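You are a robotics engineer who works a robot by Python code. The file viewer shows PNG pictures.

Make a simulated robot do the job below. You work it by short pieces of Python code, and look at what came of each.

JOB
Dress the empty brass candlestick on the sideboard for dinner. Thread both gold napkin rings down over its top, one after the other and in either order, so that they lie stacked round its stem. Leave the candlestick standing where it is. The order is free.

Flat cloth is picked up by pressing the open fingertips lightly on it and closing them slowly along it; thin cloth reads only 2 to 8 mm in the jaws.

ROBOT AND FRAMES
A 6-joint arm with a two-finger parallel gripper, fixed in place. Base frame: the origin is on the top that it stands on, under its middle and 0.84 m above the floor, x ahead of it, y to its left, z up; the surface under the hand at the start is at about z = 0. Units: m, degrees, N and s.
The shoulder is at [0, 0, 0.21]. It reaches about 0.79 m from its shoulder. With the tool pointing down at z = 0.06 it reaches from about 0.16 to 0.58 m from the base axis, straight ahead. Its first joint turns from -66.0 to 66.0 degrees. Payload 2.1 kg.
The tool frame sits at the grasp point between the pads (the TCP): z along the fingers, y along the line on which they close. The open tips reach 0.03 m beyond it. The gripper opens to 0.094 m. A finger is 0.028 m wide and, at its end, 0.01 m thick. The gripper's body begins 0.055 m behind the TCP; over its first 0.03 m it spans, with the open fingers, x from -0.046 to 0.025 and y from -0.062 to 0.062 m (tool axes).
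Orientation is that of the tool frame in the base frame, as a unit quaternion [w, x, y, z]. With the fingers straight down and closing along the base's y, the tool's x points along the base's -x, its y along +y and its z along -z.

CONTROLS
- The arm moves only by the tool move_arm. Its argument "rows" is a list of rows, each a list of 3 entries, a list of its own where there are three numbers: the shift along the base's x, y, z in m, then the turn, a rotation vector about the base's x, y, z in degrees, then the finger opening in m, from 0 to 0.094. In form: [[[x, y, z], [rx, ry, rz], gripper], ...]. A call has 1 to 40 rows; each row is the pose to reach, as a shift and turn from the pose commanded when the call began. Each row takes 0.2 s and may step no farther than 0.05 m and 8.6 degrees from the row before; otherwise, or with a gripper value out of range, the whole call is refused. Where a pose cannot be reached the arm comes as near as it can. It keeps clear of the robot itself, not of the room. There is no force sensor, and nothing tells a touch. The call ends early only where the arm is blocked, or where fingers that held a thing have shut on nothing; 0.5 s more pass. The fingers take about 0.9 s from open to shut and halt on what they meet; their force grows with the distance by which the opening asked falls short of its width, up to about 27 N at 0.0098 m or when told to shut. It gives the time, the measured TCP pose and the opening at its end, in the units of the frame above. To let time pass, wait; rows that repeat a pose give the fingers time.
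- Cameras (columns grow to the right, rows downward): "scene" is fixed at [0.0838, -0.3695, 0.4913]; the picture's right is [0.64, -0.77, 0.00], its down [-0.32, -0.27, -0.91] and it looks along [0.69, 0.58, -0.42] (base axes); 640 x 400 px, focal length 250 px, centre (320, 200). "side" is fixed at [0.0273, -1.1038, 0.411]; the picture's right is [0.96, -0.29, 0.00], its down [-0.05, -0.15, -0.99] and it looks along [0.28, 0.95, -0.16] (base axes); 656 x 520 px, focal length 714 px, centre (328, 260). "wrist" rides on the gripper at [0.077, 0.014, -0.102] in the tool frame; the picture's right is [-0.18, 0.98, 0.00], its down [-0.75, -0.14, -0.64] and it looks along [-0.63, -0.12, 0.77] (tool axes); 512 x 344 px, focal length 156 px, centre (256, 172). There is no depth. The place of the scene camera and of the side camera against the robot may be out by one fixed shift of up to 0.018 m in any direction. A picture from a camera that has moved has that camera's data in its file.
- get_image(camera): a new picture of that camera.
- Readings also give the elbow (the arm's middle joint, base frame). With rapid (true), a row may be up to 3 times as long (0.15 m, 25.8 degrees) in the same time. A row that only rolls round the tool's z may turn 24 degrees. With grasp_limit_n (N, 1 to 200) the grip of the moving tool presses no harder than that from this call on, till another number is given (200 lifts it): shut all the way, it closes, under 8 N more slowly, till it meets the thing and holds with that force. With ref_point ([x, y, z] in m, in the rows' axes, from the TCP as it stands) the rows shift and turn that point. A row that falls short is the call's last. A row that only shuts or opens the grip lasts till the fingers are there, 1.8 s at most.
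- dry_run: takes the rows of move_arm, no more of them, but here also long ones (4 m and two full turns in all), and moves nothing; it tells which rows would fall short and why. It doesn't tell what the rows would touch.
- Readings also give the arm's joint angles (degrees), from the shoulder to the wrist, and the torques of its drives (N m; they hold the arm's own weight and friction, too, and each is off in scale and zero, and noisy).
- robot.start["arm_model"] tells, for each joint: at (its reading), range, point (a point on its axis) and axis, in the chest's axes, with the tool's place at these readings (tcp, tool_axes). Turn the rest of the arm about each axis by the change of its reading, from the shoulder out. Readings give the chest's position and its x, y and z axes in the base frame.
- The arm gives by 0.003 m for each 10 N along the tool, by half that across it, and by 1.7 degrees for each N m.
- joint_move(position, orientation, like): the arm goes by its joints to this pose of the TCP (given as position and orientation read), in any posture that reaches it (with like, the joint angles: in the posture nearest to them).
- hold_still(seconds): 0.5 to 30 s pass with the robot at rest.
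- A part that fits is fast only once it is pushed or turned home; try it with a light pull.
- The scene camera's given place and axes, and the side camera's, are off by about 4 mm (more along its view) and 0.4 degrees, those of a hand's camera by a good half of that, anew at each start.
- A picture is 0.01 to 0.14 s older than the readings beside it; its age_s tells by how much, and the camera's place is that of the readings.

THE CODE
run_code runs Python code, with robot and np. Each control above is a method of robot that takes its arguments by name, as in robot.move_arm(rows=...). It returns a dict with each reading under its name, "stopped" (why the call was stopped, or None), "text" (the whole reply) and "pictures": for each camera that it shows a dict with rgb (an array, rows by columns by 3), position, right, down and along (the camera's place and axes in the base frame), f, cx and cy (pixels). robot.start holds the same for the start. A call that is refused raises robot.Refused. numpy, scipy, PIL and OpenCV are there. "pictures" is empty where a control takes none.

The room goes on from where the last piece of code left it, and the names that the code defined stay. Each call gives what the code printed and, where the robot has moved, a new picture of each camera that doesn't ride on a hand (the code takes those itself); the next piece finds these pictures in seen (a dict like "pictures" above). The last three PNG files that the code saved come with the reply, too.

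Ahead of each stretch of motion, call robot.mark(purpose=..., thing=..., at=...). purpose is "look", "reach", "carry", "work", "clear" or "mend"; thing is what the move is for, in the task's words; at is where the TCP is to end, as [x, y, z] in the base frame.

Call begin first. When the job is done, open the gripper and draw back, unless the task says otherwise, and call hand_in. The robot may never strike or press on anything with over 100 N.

Request:
begin()

```text
The code runs in /workdir/runs/start0.
clock: 0.0
position: [0.3319, -0.1161, 0.3371]
orientation: [0.001, 0.001, 1.0, 0.002]
grip_width: 0.094
joint angles: [19.5, 2.8, 0.0, 72.7, 0.1, 89.8, -19.5]
joint torques: [0.65, -4.16, 0.86, -6.62, -0.1, 0.02, 0.03]
elbow: [0.0117, -0.0039, 0.4604]
chest position: [0.0004, -0.0008, 0.21]
chest axes: [[1.0, -0.0002, 0.0], [0.0002, 1.0, 0.0], [0.0, 0.0, 1.0]]
at 0 s; pictures: scene, side
```

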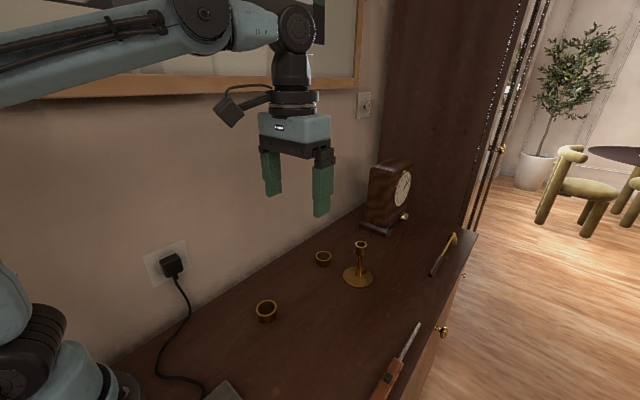

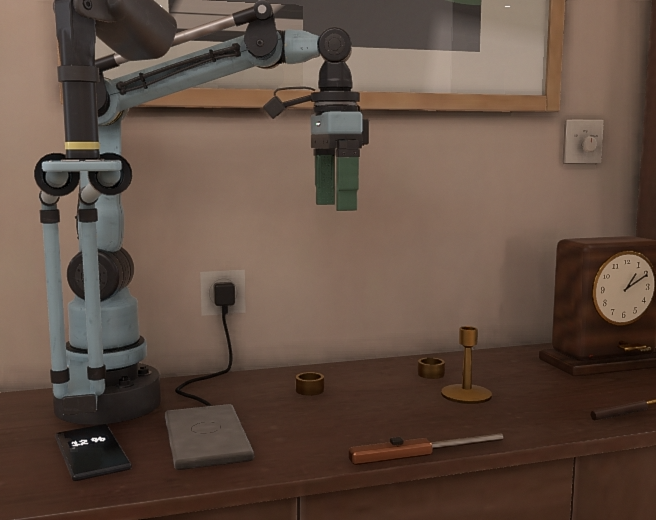

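```python
from PIL import Image
print(robot.start.keys())
print(robot.start['text'])
print(robot.start['arm_model'])
P={}
for c in ['scene','side','wrist']:
    r=robot.get_image(camera=c)
    p=r['pictures'][c]; P[c]=p
    print(c,{k:v for k,v in p.items() if k!='rgb'})
def crop(p,box,s,name):
    im=Image.fromarray(p['rgb']).crop(box); im=im.resize((im.width*s,im.height*s),Image.BICUBIC); im.save(name)
crop(P['scene'],(240,220,400,340),7,'a.png')
crop(P['side'],(280,310,510,420),6,'b.png')
crop(P['wrist'],(0,0,512,344),2,'c.png')
```

```text
dict_keys(['stopped', 'text', 'clock', 'position', 'orientation', 'grip_width', 'joint angles', 'joint torques', 'elbow', 'chest position', 'chest axes', 'pictures', 'arm_model'])
clock: 0.0
position: [0.3319, -0.1161, 0.3371]
orientation: [0.001, 0.001, 1.0, 0.002]
grip_width: 0.094
joint angles: [19.5, 2.8, 0.0, 72.7, 0.1, 89.8, -19.5]
joint torques: [0.65, -4.16, 0.86, -6.62, -0.1, 0.02, 0.03]
elbow: [0.0117, -0.0039, 0.4604]
chest position: [0.0004, -0.0008, 0.21]
chest axes: [[1.0, -0.0002, 0.0], [0.0002, 1.0, 0.0], [0.0, 0.0, 1.0]]
{'at': [19.47, 2.79, 0.0, 72.74, 0.11, 89.84, -19.52], 'range': [[-64.0, 64.0], [-52.0, 84.0], [0.0, 0.0], [28.0, 167.0], [-164.0, 164.0], [-115.0, 115.0], [-172.0, 172.0]], 'point': [[0.0, 0.0, -0.11], [0.0, 0.0, 0.0], [0.0034, -0.0012, 0.0749], [0.0115, -0.0041, 0.2497], [0.2365, -0.0836, 0.3239], [0.3308, -0.117, 0.3239], [0.331, -0.1169, 0.2629]], 'axis': [[0.0, 0.0, -1.0], [0.0, 0.0, 0.0], [0.0, 0.0, 0.0], [0.0, 0.0, 0.0], [0.9428, -0.3334, 0.0], [0.3334, 0.9428, 0.0019], [0.0032, 0.0009, -1.0]], 'slides': [False, False, False, False, False, False, False], 'tcp': [0.3315, -0.1168, 0.1279], 'tool_axes': [[-1.0, -0.0008, -0.0032], [-0.0008, 1.0, 0.0009], [0.0032, 0.0009, -1.0]]}
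scene {'position': array([ 0.0838, -0.3695,  0.4913]), 'right': array([ 0.6436, -0.7653,  0.    ]), 'down': array([-0.3247, -0.2731, -0.9055]), 'along': array([ 0.6931,  0.5828, -0.4243]), 'f': 250.3, 'cx': 320.0, 'cy': 200.0, 'age_s': 0.04}
side {'position': array([ 0.0273, -1.1038,  0.411 ]), 'right': array([ 0.9582, -0.286 ,  0.    ]), 'down': array([-0.0453, -0.1516, -0.9874]), 'along': array([ 0.2824,  0.9462, -0.1582]), 'f': 714.3, 'cx': 328.0, 'cy': 260.0, 'age_s': 0.091}
wrist {'position': array([ 0.2545, -0.1035,  0.4385]), 'right': array([1.842e-01, 9.829e-01, 7.000e-04]), 'down': array([ 0.7522, -0.1415,  0.6435]), 'along': array([ 0.6326, -0.118 , -0.7655]), 'f': 155.6, 'cx': 256.0, 'cy': 172.0, 'age_s': 0.022}
at 0 s; pictures: a.png, b.png, c.png
```

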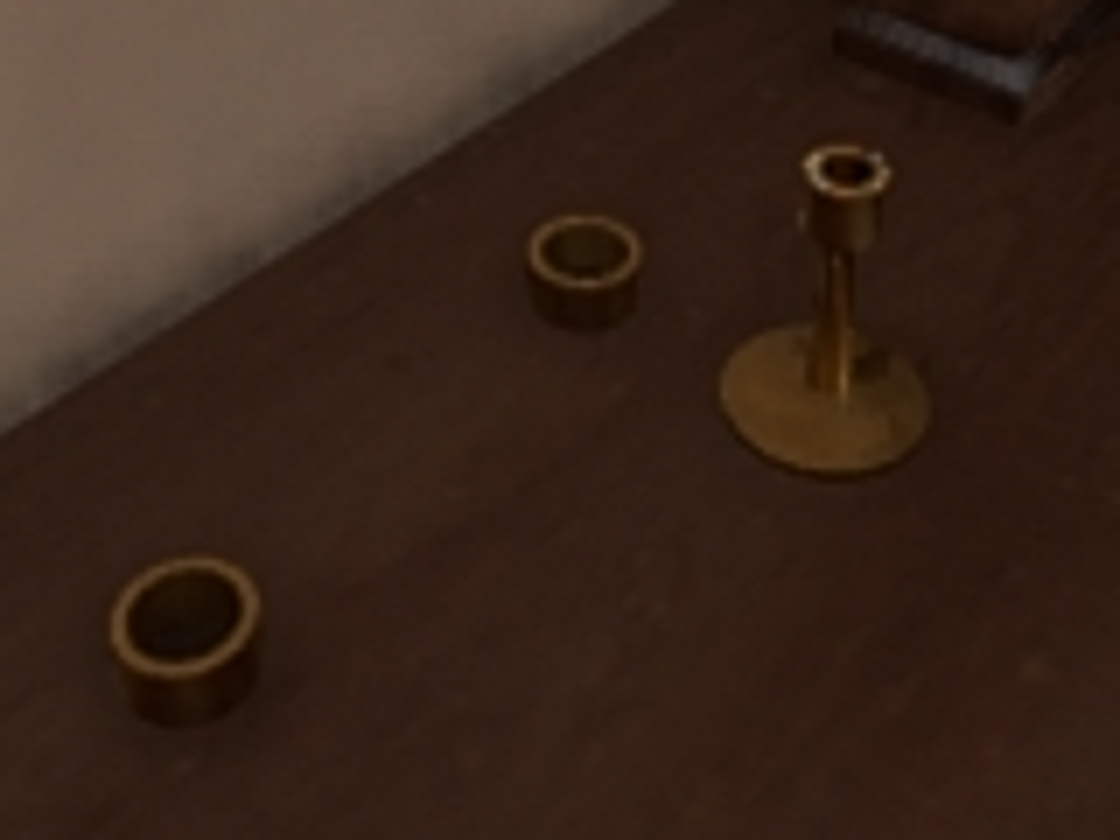

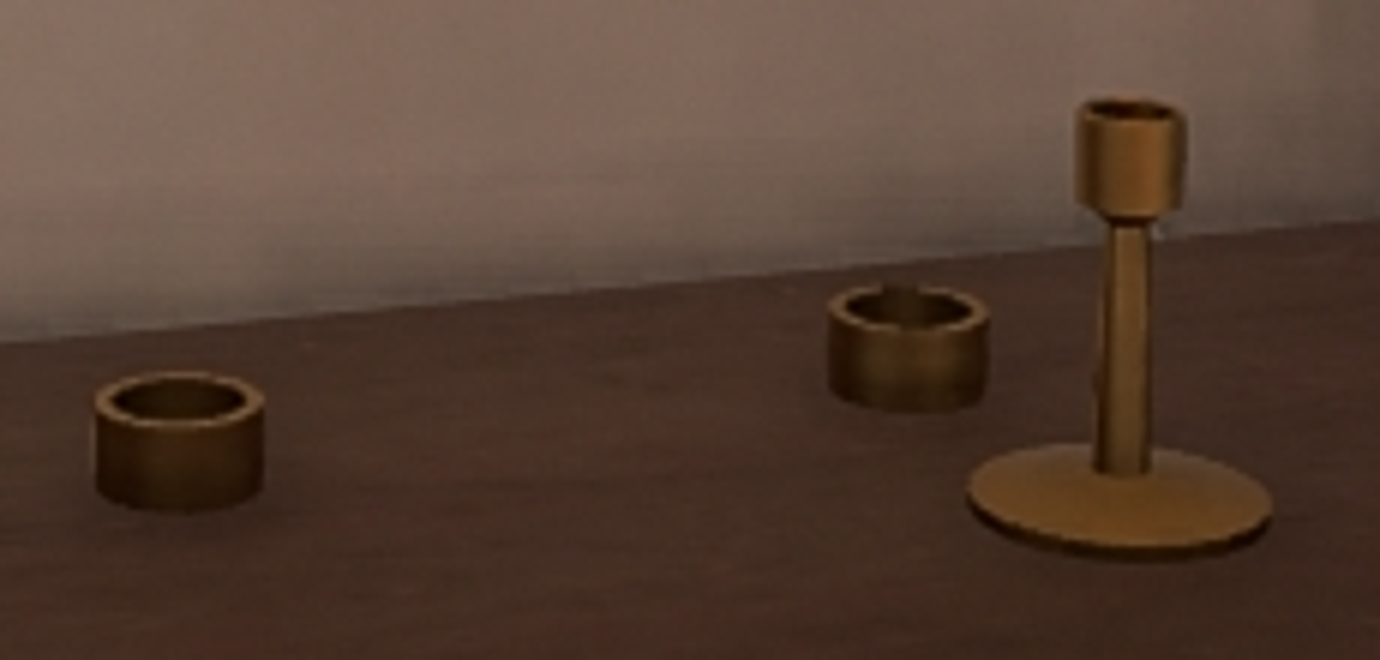

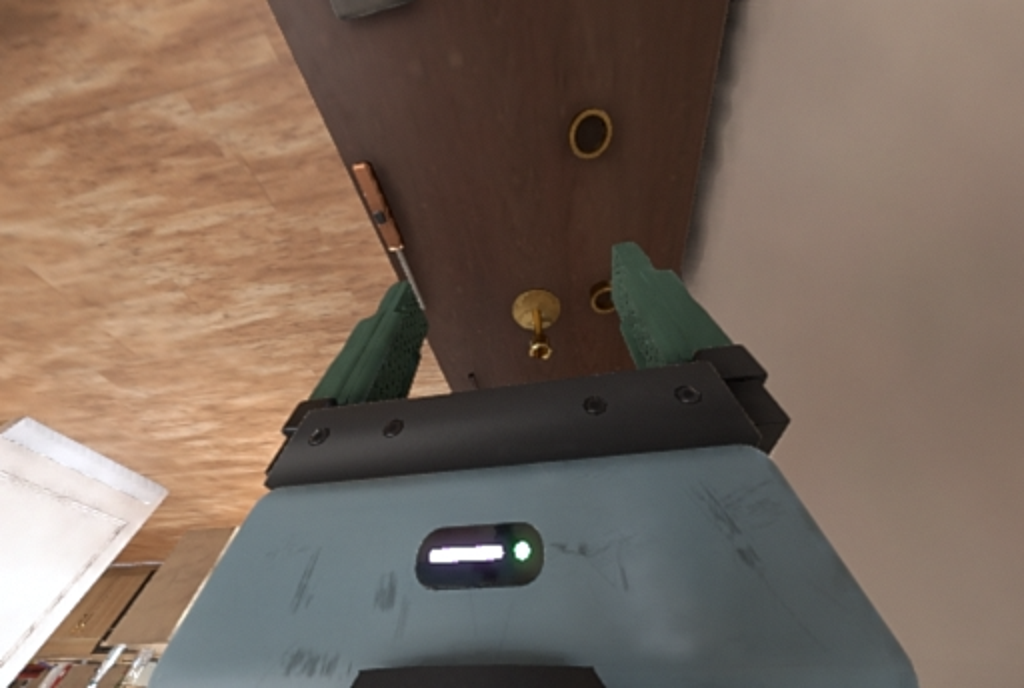

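```python
def ray(p,u,v):
    d=p['along']+p['right']*(u-p['cx'])/p['f']+p['down']*(v-p['cy'])/p['f']
    return np.array(p['position']),d/np.linalg.norm(d)
def onz(p,u,v,z):
    o,d=ray(p,u,v); return o+d*(z-o[2])/d[2]
def proj(p,X):
    X=np.asarray(X)-p['position']; w=X@p['along']
    return np.stack([p['cx']+p['f']*(X@p['right'])/w,p['cy']+p['f']*(X@p['down'])/w],-1)
def tri(rs):
    A=np.zeros((3,3));b=np.zeros(3)
    for o,d in rs:
        M=np.eye(3)-np.outer(d,d);A+=M;b+=M@o
    X=np.linalg.solve(A,b)
    return X,[np.linalg.norm(np.cross(X-o,d)) for o,d in rs]
np.set_printoptions(precision=4,suppress=True)
sc=lambda X,Y:(240+X/7,220+Y/7)
sd=lambda X,Y:(280+X/6,310+Y/6)
wr=lambda X,Y:(X/2,Y/2)
F={'A':(sc(186,616),sd(180,398),wr(590.5,133.5)),'B':(sc(585,252),sd(908,307),wr(606,297)),'top':(sc(847,171),sd(1132,110),wr(540,351)),'base':(sc(826,397),sd(1120,494),wr(536,310))}
for k,(a,b,c) in F.items():
    rs=[ray(P['scene'],*a),ray(P['side'],*b),ray(P['wrist'],*c)]
    print(k,tri(rs[:2]),tri(rs),tri([rs[0],rs[2]]),tri(rs[1:]))
    X=tri(rs[:2])[0]
    print('  mm per px6',(X-P['side']['position'])@P['side']['along']/714.3/6*1000)
```

```text
A (array([ 0.3179, -0.0193,  0.0377]), [np.float64(0.0024790042783100585), np.float64(0.002479004278309982)]) (array([ 0.3134, -0.0275,  0.0425]), [np.float64(0.0035438636024399386), np.float64(0.004516076777497799), np.float64(0.0031326592114958836)]) (array([ 0.3089, -0.0303,  0.0509]), [np.float64(0.0006383906899689934), np.float64(0.0006383906899688769)]) (array([ 0.314 , -0.0297,  0.042 ]), [np.float64(0.0033391406815989517), np.float64(0.003339140681598952)])
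  mm per px6 0.27234993781669514
B (array([0.5443, 0.0022, 0.0363]), [np.float64(0.00253582587598398), np.float64(0.00253582587598405)]) (array([ 0.532 , -0.009 ,  0.0405]), [np.float64(0.00532640802509079), np.float64(0.008536750173623557), np.float64(0.0103273267696626)]) (array([ 0.5119, -0.0172,  0.0595]), [np.float64(0.004614283160317118), np.float64(0.004614283160317145)]) (array([ 0.5315, -0.0116,  0.0386]), [np.float64(0.00900762891603314), np.float64(0.009007628916033067)])
  mm per px6 0.29207880724061813
top (array([ 0.5549, -0.1108,  0.1226]), [np.float64(0.002592238316856302), np.float64(0.0025922383168562615)]) (array([ 0.5459, -0.117 ,  0.1235]), [np.float64(0.0038582959504828572), np.float64(0.007521050663171686), np.float64(0.008994150495951567)]) (array([ 0.5322, -0.1186,  0.1318]), [np.float64(0.0045715582015411925), np.float64(0.00457155820154111)]) (array([ 0.5457, -0.1191,  0.122 ]), [np.float64(0.007987603179298305), np.float64(0.007987603179298428)])
  mm per px6 0.2646514364371248
base (array([ 0.5553, -0.1098,  0.0163]), [np.float64(0.002615535699417129), np.float64(0.0026155356994171128)]) (array([ 0.5468, -0.1162,  0.0191]), [np.float64(0.003755597368575383), np.float64(0.006786991100731915), np.float64(0.007484871691603124)]) (array([ 0.5334, -0.1179,  0.0308]), [np.float64(0.0031474688352839545), np.float64(0.003147468835283849)]) (array([ 0.5465, -0.1185,  0.0182]), [np.float64(0.006804430877725339), np.float64(0.006804430877725401)])
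  mm per px6 0.2688163804247929
at 0 s; pictures: none, as the robot has not moved
```

```python
from scipy.spatial.transform import Rotation as Rot
def avg(c,n=6):
    ps=[robot.get_image(camera=c)['pictures'][c] for _ in range(n)]
    p=dict(ps[-1]); p['f32']=np.mean([q['rgb'].astype(np.float32) for q in ps],0); p['rgb']=p['f32'].round().astype(np.uint8); return p
P0={c:avg(c,3) for c in ['scene','side','wrist']}
def crop(p,box,s,name,g=1.0,pts=None):
    from PIL import ImageDraw
    a=(255*(p['rgb']/255.)**g).astype(np.uint8)
    im=Image.fromarray(a).crop(box); im=im.resize((im.width*s,im.height*s),Image.BICUBIC)
    if pts is not None:
        d=ImageDraw.Draw(im)
        for u,v in proj(p,np.array(pts)):
            X=(u-box[0])*s;Y=(v-box[1])*s; d.ellipse([X-1.2,Y-1.2,X+1.2,Y+1.2],fill=(255,0,0))
    im.save(name)
def Rq(q): return Rot.from_quat([q[1],q[2],q[3],q[0]])
p0=np.array(robot.start['position']);R0=Rq(robot.start['orientation'])
T=[[x,y,z] for x in(-.014,.014) for y in(-.057,-.047,.047,.057) for z in (0.03,)]+[[x,y,z] for x in(-.046,.025) for y in(-.062,.062) for z in (-.055,-.085)]+[[0,0,0]]
W=p0+R0.apply(T)
crop(P0['side'],(250,70,390,225),7,'a.png',.7,W)
crop(P0['scene'],(205,75,355,230),7,'b.png',.7,W)
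crop(P0['wrist'],(130,90,410,260),4,'c.png',.8,W)
for tgt,th in [([.305,-.03,.04],0),([.54,-.12,.16],0),([.29,-.03,.035],45),([.29,-.03,.035],35),([.525,-.115,.16],45),([.525,-.115,.035],45),([.52,-.01,.035],45)]:
    r=robot.dry_run(rows=[[list(np.array(tgt)-p0),[0,-th,0],0.094]])
    print(tgt,th,r['text'])
```

```text
[0.305, -0.03, 0.04] 0 every row is in reach
[0.54, -0.12, 0.16] 0 every row is in reach
[0.29, -0.03, 0.035] 45 would fall short: row 1 (row 1: the arm would meet the robot's body; short by 0.035 m and 5.0 degrees; no clear posture reaches the last pose from here; it does with the tool turned by [0.0, 30.0, 0.0] degrees about the base axes)
[0.29, -0.03, 0.035] 35 would fall short: row 1 (row 1: joint 3 at its end (1 is at the shoulder); short by 0.017 m and 2.0 degrees; no clear posture reaches the last pose from here; it does with the tool turned by [-9.0, 11.0, -6.0] degrees about the base axes)
[0.525, -0.115, 0.16] 45 every row is in reach
[0.525, -0.115, 0.035] 45 every row is in reach
[0.52, -0.01, 0.035] 45 every row is in reach
at 0 s; pictures: scene, side, a.png, b.png, c.png
```

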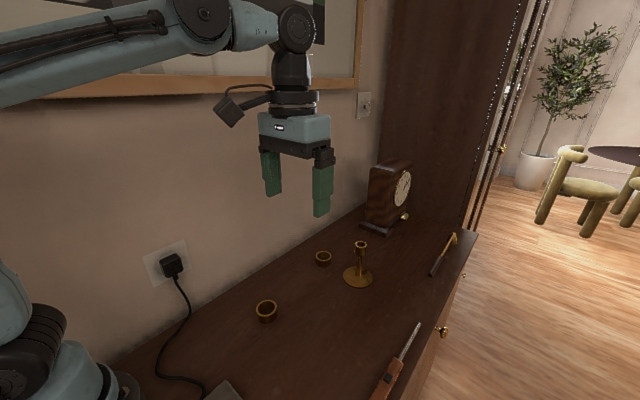

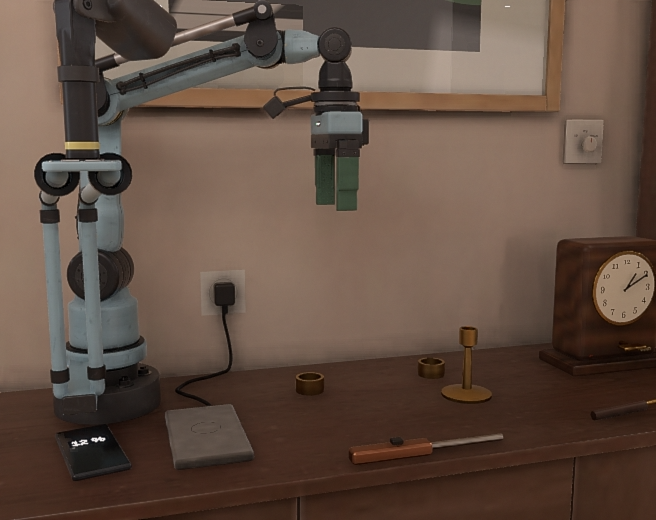

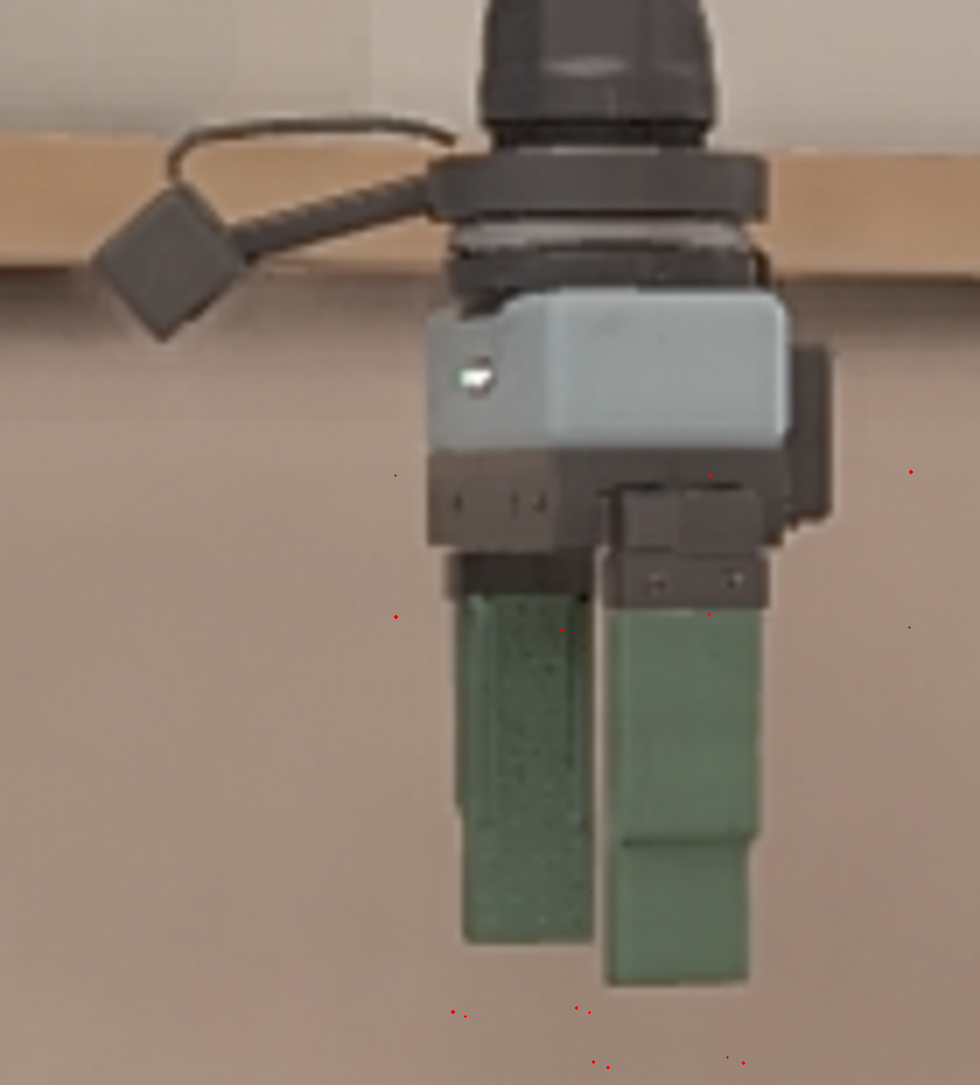

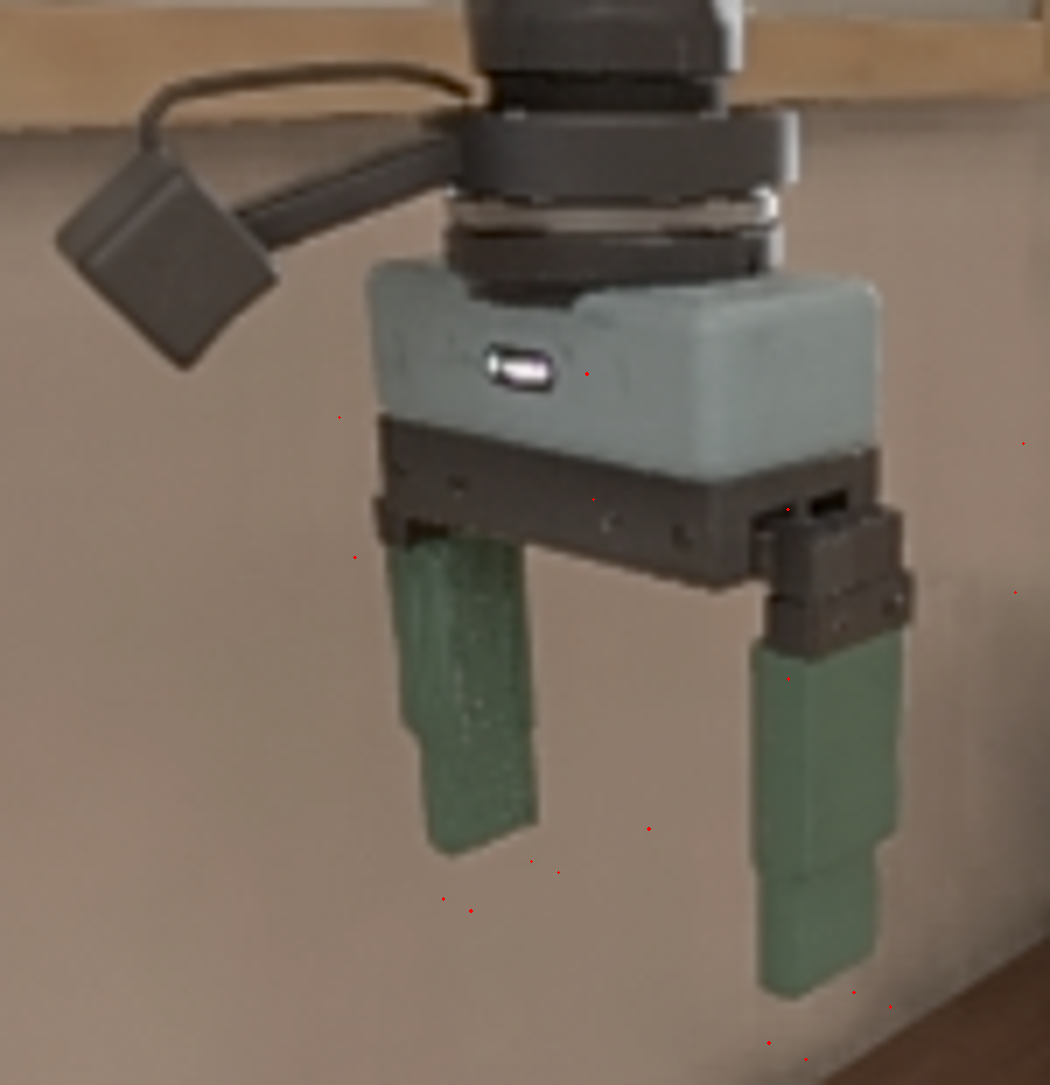

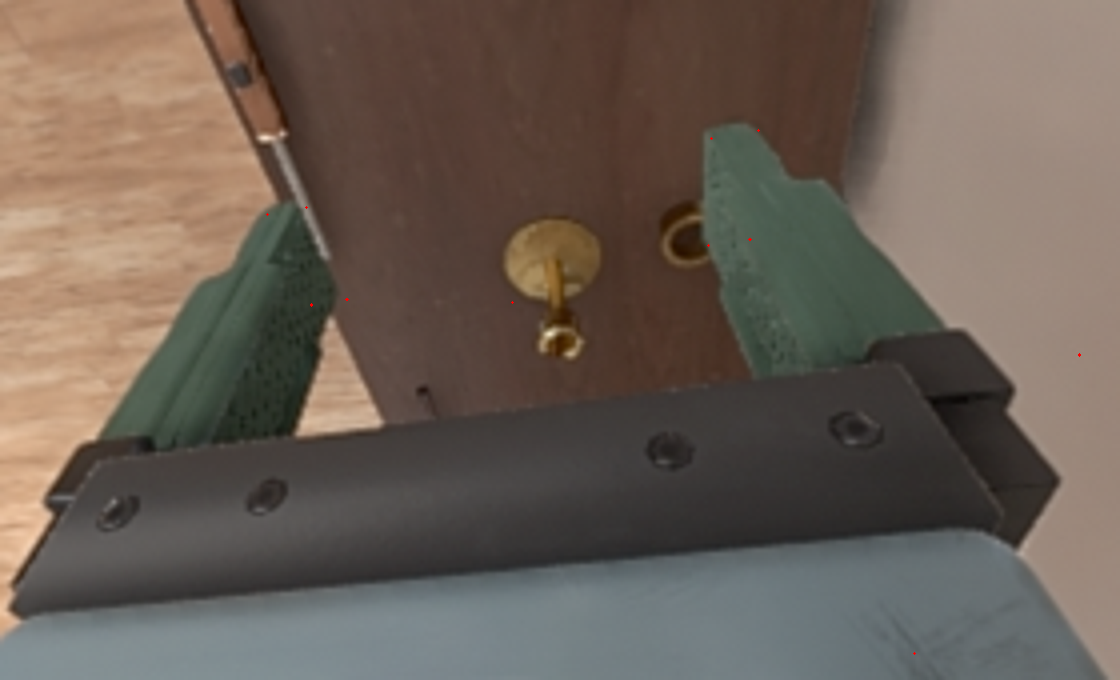

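```python
from scipy.optimize import least_squares
def corr(p,cam,x,R=None):
    # x: common(3), scene(6), side(6), wrist(6, in tool frame)
    q=dict(p)
    if cam=='wrist':
        dp=R.apply(x[15:18]); dr=Rot.from_rotvec(R.apply(x[18:21]))
    else:
        i=3 if cam=='scene' else 9
        dp=x[0:3]+x[i:i+3]; dr=Rot.from_rotvec(x[i+3:i+6])
    q['position']=p['position']+dp
    for k in('right','down','along'): q[k]=dr.apply(p[k])
    return q
sig=np.array([.012]*3+[.003]*3+[np.radians(.3)]*3+[.003]*3+[np.radians(.3)]*3+[.0018]*3+[np.radians(.2)]*3)
tw=lambda t:p0+R0.apply(t)
tipobs=[('side',tw([0,-.052,.03]),(250+677/7,70+982/7)),('side',tw([0,.052,.03]),(250+529/7,70+942/7)),
('scene',tw([0,-.052,.03]),(205+818/7,75+967/7)),('scene',tw([0,.052,.03]),(205+484/7,75+832/7)),
('wrist',tw([.0135,.052,.03]),(130+728/4,90+127/4)),('wrist',tw([.0135,-.052,.03]),(130+281/4,90+204/4))]
def res(x):
    C={c:corr(P0[c],c,x,R0) for c in P0}
    ax,ay,bx,by,cx,cy,h,H,hb=x[21:]
    r=list(x[:21]/sig)
    for c,X,uv in tipobs: r+=list((proj(C[c],X)-uv)/.6)
    for k,X in dict(A=[ax,ay,h],B=[bx,by,h],top=[cx,cy,H],base=[cx,cy,hb]).items():
        for c,uv in zip(['scene','side','wrist'],F[k]): r+=list((proj(C[c],X)-uv)/(.8 if (k,c)==('B','wrist') else .35))
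    r.append((proj(C['side'],[ax-.0058,ay-.0222,0])[1]-(310+511/6))/.3)
    r.append((proj(C['side'],[bx-.0096,by-.021,0])[1]-(310+411/6))/.3)
    r.append((proj(C['side'],[cx-.019,cy-.036,0])[1]-(310+558/6))/.3)
    return np.array(r)
s=least_squares(res,np.r_[np.zeros(21),.31,-.03,.53,-.01,.545,-.117,.025,.11,.005],x_scale=.001)
X0=s.x;print(X0[:21].reshape(-1,3));print(X0[21:]);print(np.sqrt(np.diag(np.linalg.inv(s.jac.T@s.jac)))[21:]);print(s.fun.round(1))
C={c:corr(P0[c],c,X0,R0) for c in P0}
print('wall',onz(C['side'],*sd(0,345),0),onz(C['side'],*sd(1380,220),0),onz(C['scene'],*sc(0,436),0),onz(C['scene'],*sc(680,0),0))
print(r.keys())
```

```text
[[ 0.0001 -0.0024 -0.0128]
 [ 0.0004  0.0002  0.0006]
 [-0.0037  0.0011 -0.0024]
 [-0.0004 -0.0003 -0.0014]
 [-0.0001  0.0037  0.0019]
 [-0.0016  0.001  -0.0011]
 [-0.0011 -0.0026 -0.0004]]
[ 0.316  -0.0238  0.5396 -0.0056  0.5517 -0.116   0.0237  0.1089  0.0034]
[0.0008 0.0011 0.0014 0.0015 0.001  0.0011 0.0005 0.0006 0.0007]
[ 0.  -0.2 -1.1  0.1  0.1  0.2 -0.7  0.2 -0.5 -0.1 -0.1 -0.5 -0.   0.7
  0.4 -0.9  0.6 -0.6 -0.3 -0.7 -0.1 -0.   0.2  0.2 -0.5 -0.4 -0.3  0.4
  0.1  0.   0.1  0.1 -0.  -0.1 -0.1  0.1  0.2 -0.1 -0.1  0.2  0.6 -0.4
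 -0.2 -0.2  1.7 -0.2 -0.2 -0.2  0.3  0.6  0.4  0.3  0.   0.3 -0.2 -0.2
 -0.6 -0.1 -0.4  0.6]
wall [0.2956 0.1095 0.    ] [0.7615 0.1062 0.    ] [0.3364 0.1134 0.    ] [0.7675 0.113  0.    ]
dict_keys(['stopped', 'text', 'every row is in reach', 'pictures'])
at 0 s; pictures: none, as the robot has not moved
```

```python
Rdown=Rot.from_quat([0,1,0,0])
def ori(tilt,yaw): return Rot.from_euler('z',yaw,degrees=True)*Rot.from_euler('y',-tilt,degrees=True)*Rdown
cmd=dict(p=p0.copy(),R=R0,g=.094)
def bez(ctrl,n=200):
    from math import comb
    ctrl=np.array(ctrl);k=len(ctrl)-1;t=np.linspace(0,1,n)[:,None]
    return sum(comb(k,i)*t**i*(1-t)**(k-i)*ctrl[i] for i in range(k+1))
def path(pts,R1,g1,n,R_0=None,g0=None,rs=(0,1),gs=(0,1)):
    R_0=cmd['R'] if R_0 is None else R_0; g0=cmd['g'] if g0 is None else g0
    L=np.r_[0,np.cumsum(np.linalg.norm(np.diff(pts,axis=0),axis=1))];L/=L[-1]
    rv=(R1*R_0.inv()).as_rotvec();out=[]
    for i in range(1,n+1):
        s=.5-.5*np.cos(np.pi*i/n)
        a=np.clip((s-rs[0])/(rs[1]-rs[0]),0,1);b=np.clip((s-gs[0])/(gs[1]-gs[0]),0,1)
        out.append((np.array([np.interp(s,L,pts[:,j]) for j in range(3)]),Rot.from_rotvec(rv*a)*R_0,g0+(g1-g0)*b))
    return out
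def torows(poses): return [[[float(v) for v in p-cmd['p']],[float(v) for v in (R*cmd['R'].inv()).as_rotvec(degrees=True)],float(g)] for p,R,g in poses]
def go(poses,**kw):
    rows=torows(poses)
    d=robot.dry_run(rows=rows)
    assert 'every row is in reach' in d['text'],d['text']
    r=robot.move_arm(rows=rows,**kw)
    cmd.update(p=poses[-1][0].copy(),R=poses[-1][1],g=poses[-1][2])
    print(r['text']);print('stopped',r['stopped'],'cmd',cmd['p'],'err',np.array(r['position'])-cmd['p'],(Rq(r['orientation'])*cmd['R'].inv()).as_rotvec(degrees=True))
    return r
def snap(r):
    S=dict(p=np.array(r['position']),R=Rq(r['orientation']),g=r['grip_width'],cp=cmd['p'].copy(),cR=cmd['R'])
    S['P']={c:avg(c,2) for c in['scene','side','wrist']}
    S['C']={c:corr(S['P'][c],c,X0,S['R']) for c in S['P']}
    return S
S0=dict(p=p0,R=R0,g=.094,P=P0,C=C,cp=p0,cR=R0)
A=X0[21:23].copy();B=X0[23:25].copy();K=X0[25:27].copy()
RB=ori(30,np.degrees(np.arctan2(B[1],B[0])))
gB=np.r_[B,.014]-RB.apply([0,0,.03])
pre=gB+np.array([-.008,0,.035])
robot.mark(purpose='reach',thing='far gold napkin ring',at=[float(v) for v in gB])
r=go(path(bez([cmd['p'],pre+[-.04,0,.13],pre]),RB,.070,14,rs=(0,.85),gs=(.1,.6)))
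S1=snap(r)
def circ(c,z,rad,n=24):
    t=np.linspace(0,2*np.pi,n,endpoint=False);return np.c_[c[0]+rad*np.cos(t),c[1]+rad*np.sin(t),np.full(n,z)]
pts=np.vstack([circ(B,.024,.023),circ(K,.109,.014,12),circ(K,.004,.041),circ(A,.024,.023)])
crop(S1['C']['wrist'],(60,60,380,260),4,'a.png',.7,pts)
```

```text
clock: 3.2
position: [0.5158, -0.0058, 0.0756]
orientation: [0.257, 0.004, 0.966, -0.002]
grip_width: 0.0702
joint angles: [0.6, 33.6, 0.0, 133.6, -0.2, 60.2, -0.1]
joint torques: [0.33, -6.8, 1.11, -5.78, -0.1, -0.27, 0.06]
elbow: [0.1377, 0.0022, 0.4181]
joints allow a turn about the tool's z of: [170.0, -170.0]
chest position: [0.0004, -0.0008, 0.21]
chest axes: [[1.0, 0.0, 0.0], [0.0, 1.0, 0.0], [0.0, 0.0, 1.0]]
stopped None cmd [ 0.5166 -0.0054  0.075 ] err [-0.0008 -0.0004  0.0006] [-0.1017  0.2042  0.0885]
at 3 s; pictures: scene, side, a.png
```

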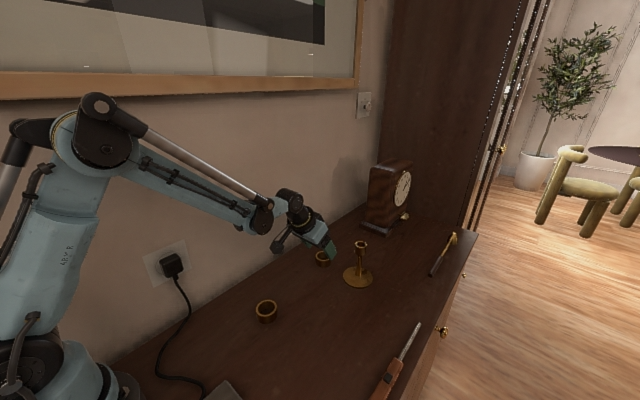

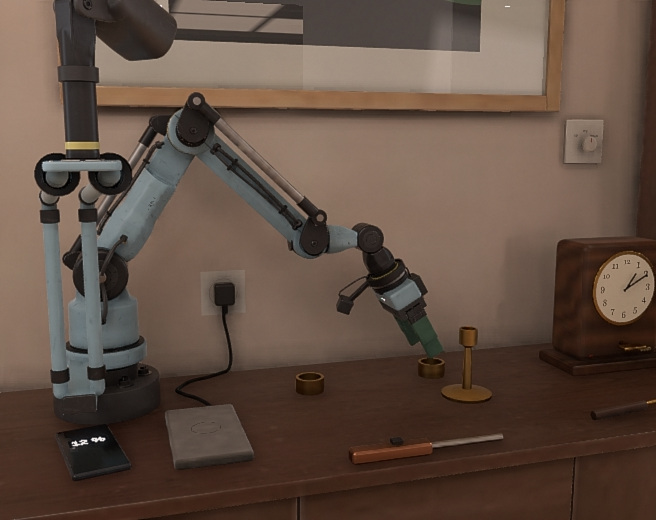

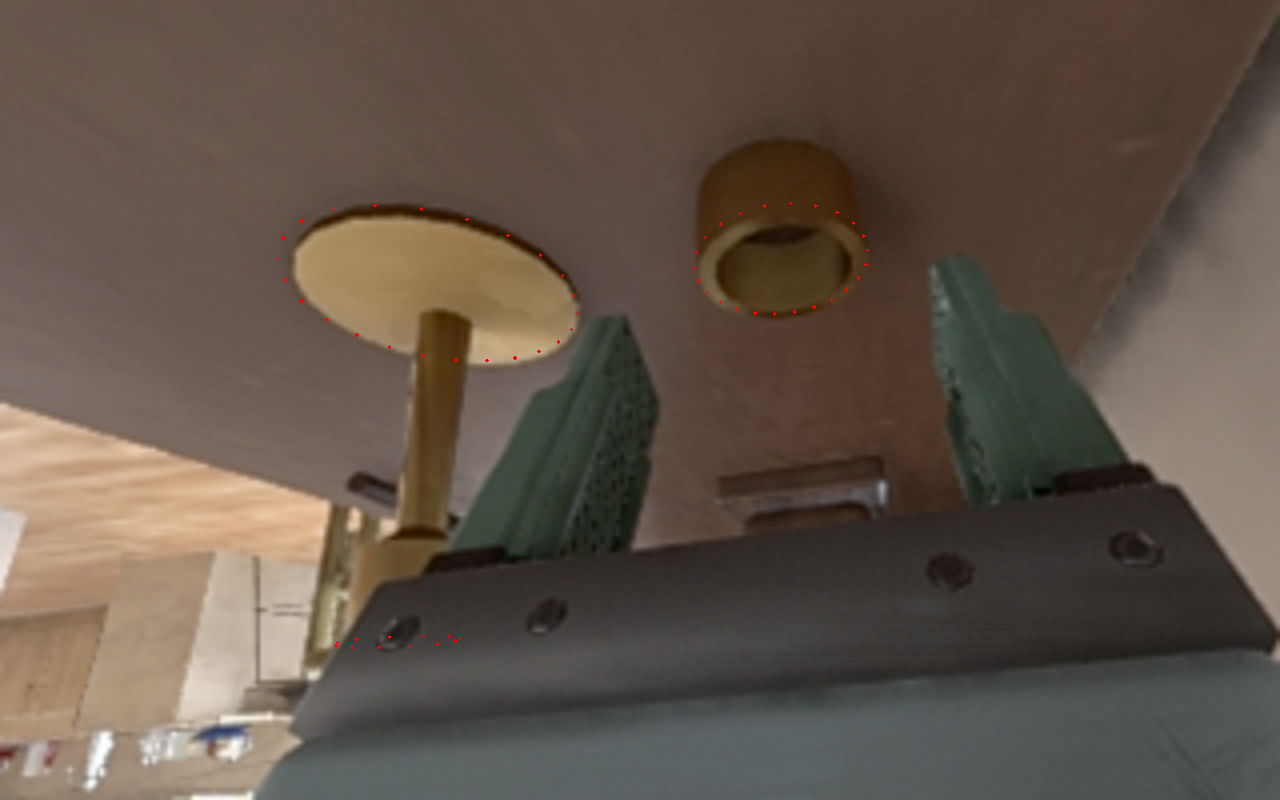

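```python
T=[[0,y,.03] for y in(-.040,.040)]+[[x,y,z] for x in(-.025,.025) for y in(-.052,.052) for z in (-.055,)]+[[-.046,0,-.06]]
W=S1['p']+S1['R'].apply(T)
crop(S1['C']['side'],(370,265,500,410),8,'a.png',.6,W)
crop(S1['C']['scene'],(285,205,385,295),11,'b.png',.6,W)
crop(S1['C']['wrist'],(120,80,330,220),6,'c.png',.7,W)
```

```text
at 3 s; pictures: a.png, b.png, c.png
```

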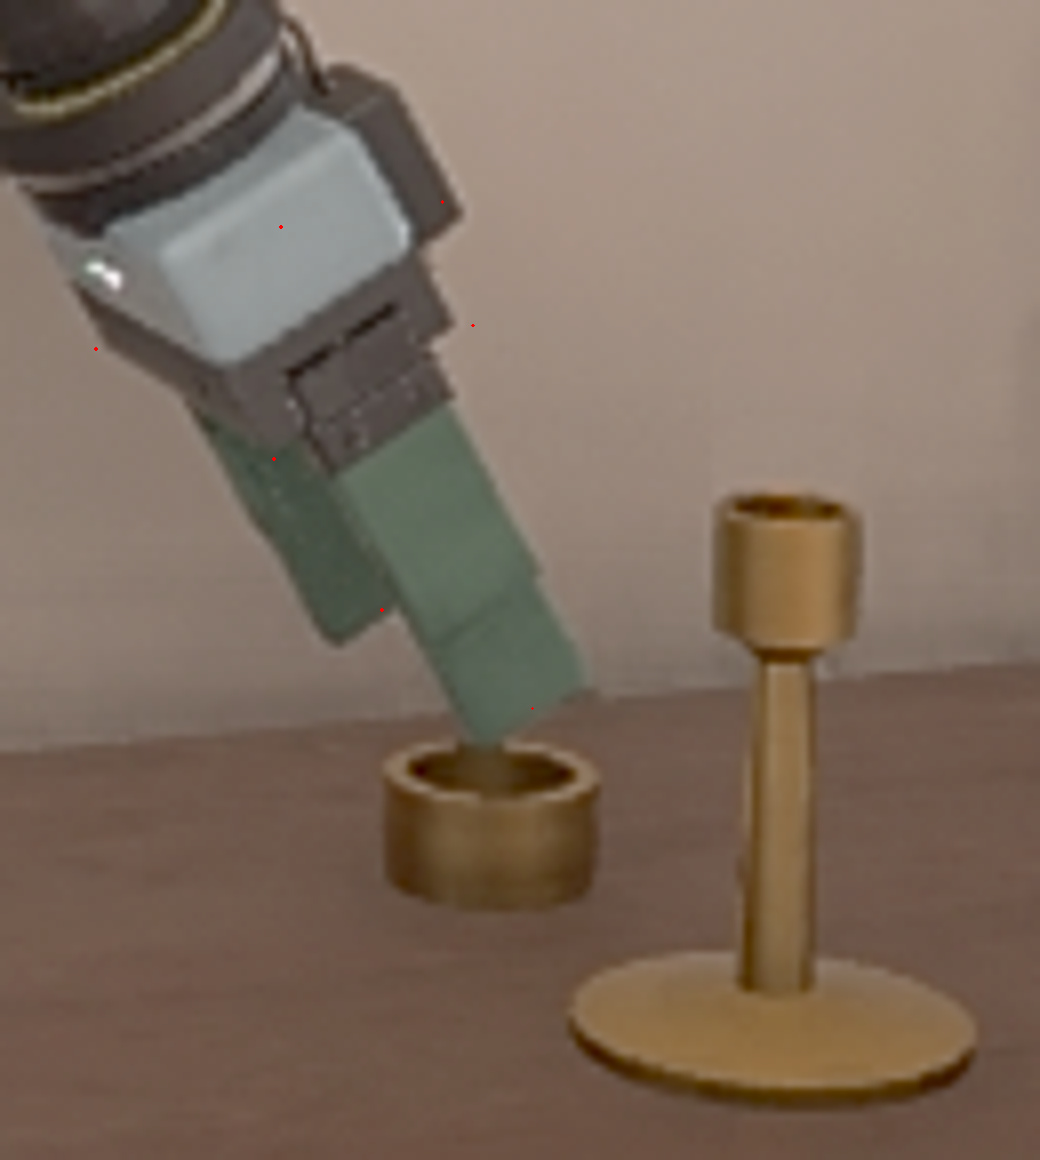

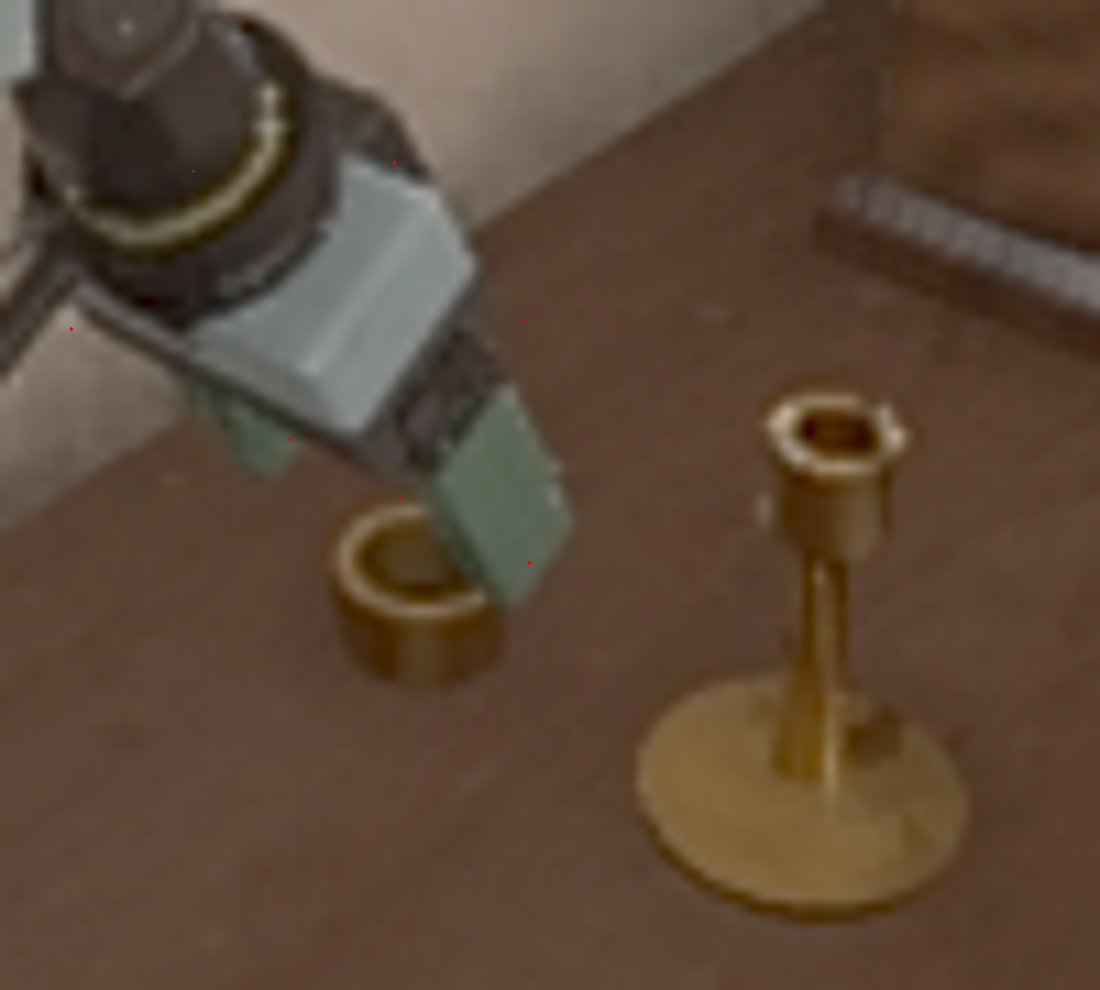

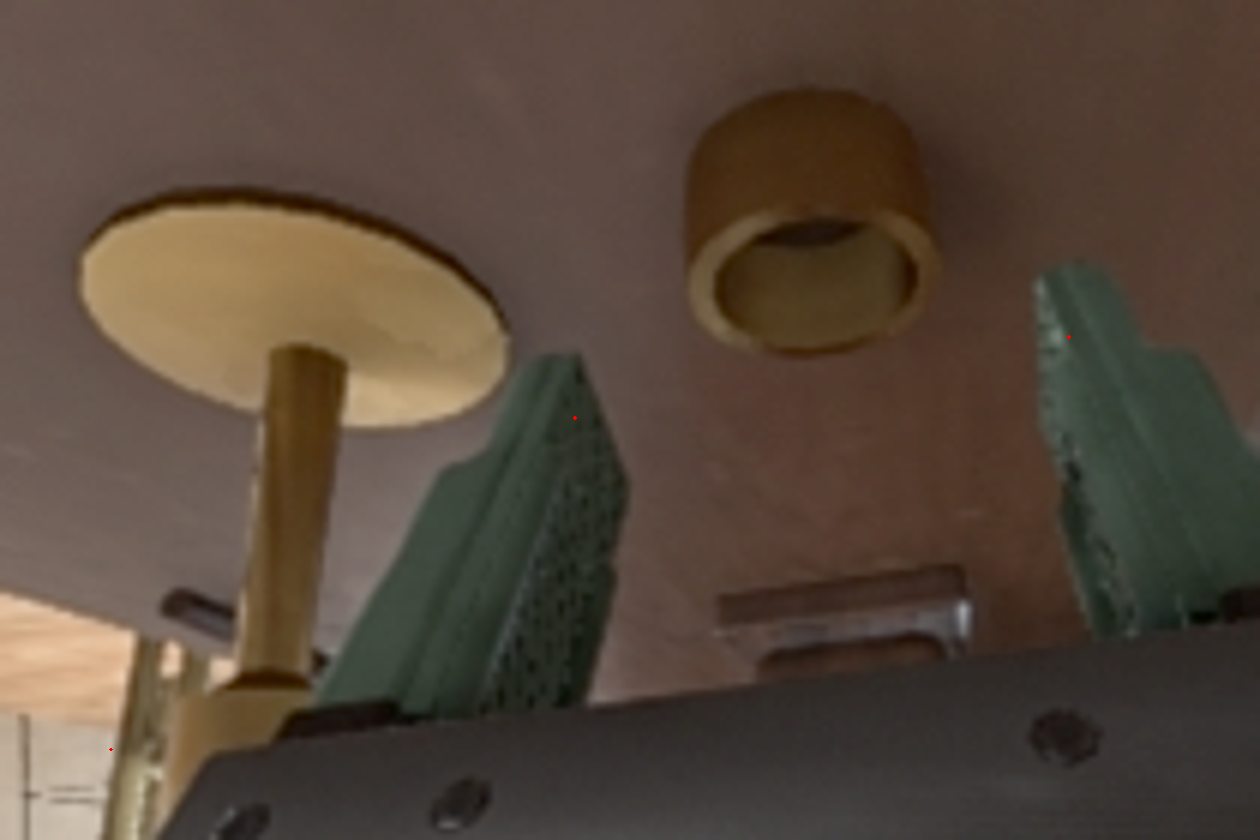

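```python
from scipy.ndimage import map_coordinates
# geometry vector after the 21 camera terms
names=['ax','ay','bx','by','kx','ky','h','H','hb','Ro','Ri','Rb','Rs','Rc','zc']
def curves(obj,G,cam):
    # list of (kind, centre fn, radius name, z fn(s))
    if obj in 'AB':
        c=(G['ax'],G['ay']) if obj=='A' else (G['bx'],G['by'])
        return [('far',c,G['Ro'],G['h']),('all',c,G['Ri'],G['h']),('near',c,G['Ro'],0),('sil',c,G['Ro'],(.004,G['h']-.003))]
    c=(G['kx'],G['ky'])
    if obj=='base': return [('all',c,G['Rb'],G['hb']),('near',c,G['Rb'],0),('sil',c,G['Rs'],(.025,.07))]
    if obj=='cup': return [('sil',c,G['Rc'],(G['H']-.02,G['H']-.003)),('far',c,G['Rc'],G['H'])]
def sample(cv,cam,n=28):
    kind,c,rad,z=cv;d=cam['position'][:2]-np.array(c);a0=np.arctan2(d[1],d[0]);al=np.arccos(min(1,rad/np.linalg.norm(d)))
    if kind=='sil':
        zs=np.linspace(*z,6);X=np.array([[c[0]+rad*np.cos(a),c[1]+rad*np.sin(a),q] for a in(a0+al,a0-al) for q in zs]);return X,np.tile([0,0,1.],(len(X),1))
    t={'all':np.linspace(0,2*np.pi,n,endpoint=False),'near':np.linspace(-al*.85,al*.85,n//2),'far':np.linspace(al*1.05,2*np.pi-al*1.05,n//2)}[kind]+a0
    return np.c_[c[0]+rad*np.cos(t),c[1]+rad*np.sin(t),np.full(len(t),z)],np.c_[-np.sin(t),np.cos(t),0*t]
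def edges(cam,X,Tn,w):
    uv=proj(cam,X);t=proj(cam,X+1e-4*Tn)-uv;t/=np.linalg.norm(t,axis=1)[:,None];nn=np.c_[-t[:,1],t[:,0]]
    s=np.arange(-w,w+.01,.05);Q=uv[:,None]+s[None,:,None]*nn[:,None]
    if 'spl' not in cam:
        from scipy.ndimage import spline_filter
        cam['spl']=[spline_filter(cam['f32'][...,k].astype(float),3) for k in range(3)]
    I=np.stack([map_coordinates(cam['spl'][k],[Q[...,1]-.5,Q[...,0]-.5],order=3,prefilter=False) for k in range(3)],-1)
    g=np.linalg.norm(np.gradient(I,.05,axis=1),axis=-1);j=g.argmax(1)
    green=((I[...,1]-I[...,0])>2).any(1)
    ok=(j>0)&(j<len(s)-1)&(g.max(1)>7)&~green
    return Q[np.arange(len(j)),j],nn,ok
views=[(S0,'side',['A','B','base','cup']),(S0,'scene',['A','B','base','cup']),(S0,'wrist',['A','base']),(S1,'wrist',['B','base'])]
tips=[(S0,c,R0.inv().apply(X-p0),uv) for c,X,uv in tipobs]+[(S1,'wrist',[.0135,.040,.03],(120+1068/6,80+266/6)),(S1,'wrist',[.0135,-.040,.03],(120+555/6,80+355/6)),(S1,'side',[0,-.045,.03],(370+538/8,265+716/8)),(S1,'side',[.0135,.035,.03],(370+337/8,265+649/8))]
def fit(x,ws=(3,2,1.2,1.0)):
    for w in ws:
        G=dict(zip(names,x[21:]));obs=[]
        for vi,(S,c,objs) in enumerate(views):
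            cam=corr(S['P'][c],c,x,S['R'])
            for o in objs:
                for i,cv in enumerate(curves(o,G,cam)):
                    ww=w if (c=='wrist' and S is not S0) else min(w,1.2)
                    obs.append((vi,o,i,*edges(cam,*sample(cv,cam),ww)))
        def f(x):
            G=dict(zip(names,x[21:]));r=[x[:21]/sig,[x[-1]-.08]];cams=[corr(S['P'][c],c,x,S['R']) for S,c,_ in views]
            for S,c,t,uv in tips: r.append((proj(corr(S['P'][c],c,x,S['R']),S['p']+S['R'].apply(t))-uv)/.5)
            for vi,o,i,q,nn,ok in obs:
                X,_=sample(curves(o,G,cams[vi])[i],cams[vi]);r.append((((proj(cams[vi],X)-q)*nn).sum(1))[ok]/.7)
            return np.concatenate(r)
        s=least_squares(f,x,x_scale=.001,loss='soft_l1');x=s.x
    return s,obs
s,obs=fit(np.r_[X0,.0225,.0175,.040,.007,.014,.08])
X1=s.x;G=dict(zip(names,X1[21:]));print({k:round(float(v),4) for k,v in G.items()});print(X1[:21].reshape(-1,3));print(s.fun[:42].round(1),np.std(s.fun[42:])*.7)
def overlay(S,c,objs,box,sc_,name,x):
    cam=corr(S['P'][c],c,x,S['R']);G=dict(zip(names,x[21:]))
    crop(cam,box,sc_,name,.6,np.vstack([sample(cv,cam)[0] for o in objs for cv in curves(o,G,cam)]))
overlay(S1,'wrist',['B','base'],(120,80,330,220),6,'a.png',X1)
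overlay(S0,'side',['A','B','base','cup'],(280,310,510,420),6,'b.png',X1)
overlay(S0,'scene',['A','B','base','cup'],(240,220,400,340),7,'c.png',X1)
```

```text
{'ax': 0.3166, 'ay': -0.0239, 'bx': 0.5413, 'by': -0.0057, 'kx': 0.5526, 'ky': -0.1156, 'h': 0.0237, 'H': 0.1084, 'hb': 0.0043, 'Ro': 0.0226, 'Ri': 0.0184, 'Rb': 0.0396, 'Rs': 0.006, 'Rc': 0.0143, 'zc': 0.08}
[[-0.0014 -0.0021 -0.0124]
 [-0.     -0.0004  0.0009]
 [-0.005  -0.0016 -0.004 ]
 [-0.0001  0.0003 -0.0016]
 [-0.0007  0.0012  0.0006]
 [-0.0001  0.0011 -0.0014]
 [-0.0002 -0.0027  0.0003]]
[-0.1 -0.2 -1.  -0.  -0.1  0.3 -1.  -0.3 -0.8 -0.   0.1 -0.5 -0.1  0.2
  0.1 -0.1  0.6 -0.8 -0.1 -0.8  0.1  0.  -0.1  1.1  0.   0.  -0.6 -0.1
  0.6  0.5  0.1  2.9  1.8  2.3  0.3 -1.4 -1.7 -1.   0.   0.9 -0.   1.1] 0.32503533748338526
at 3 s; pictures: a.png, b.png, c.png
```

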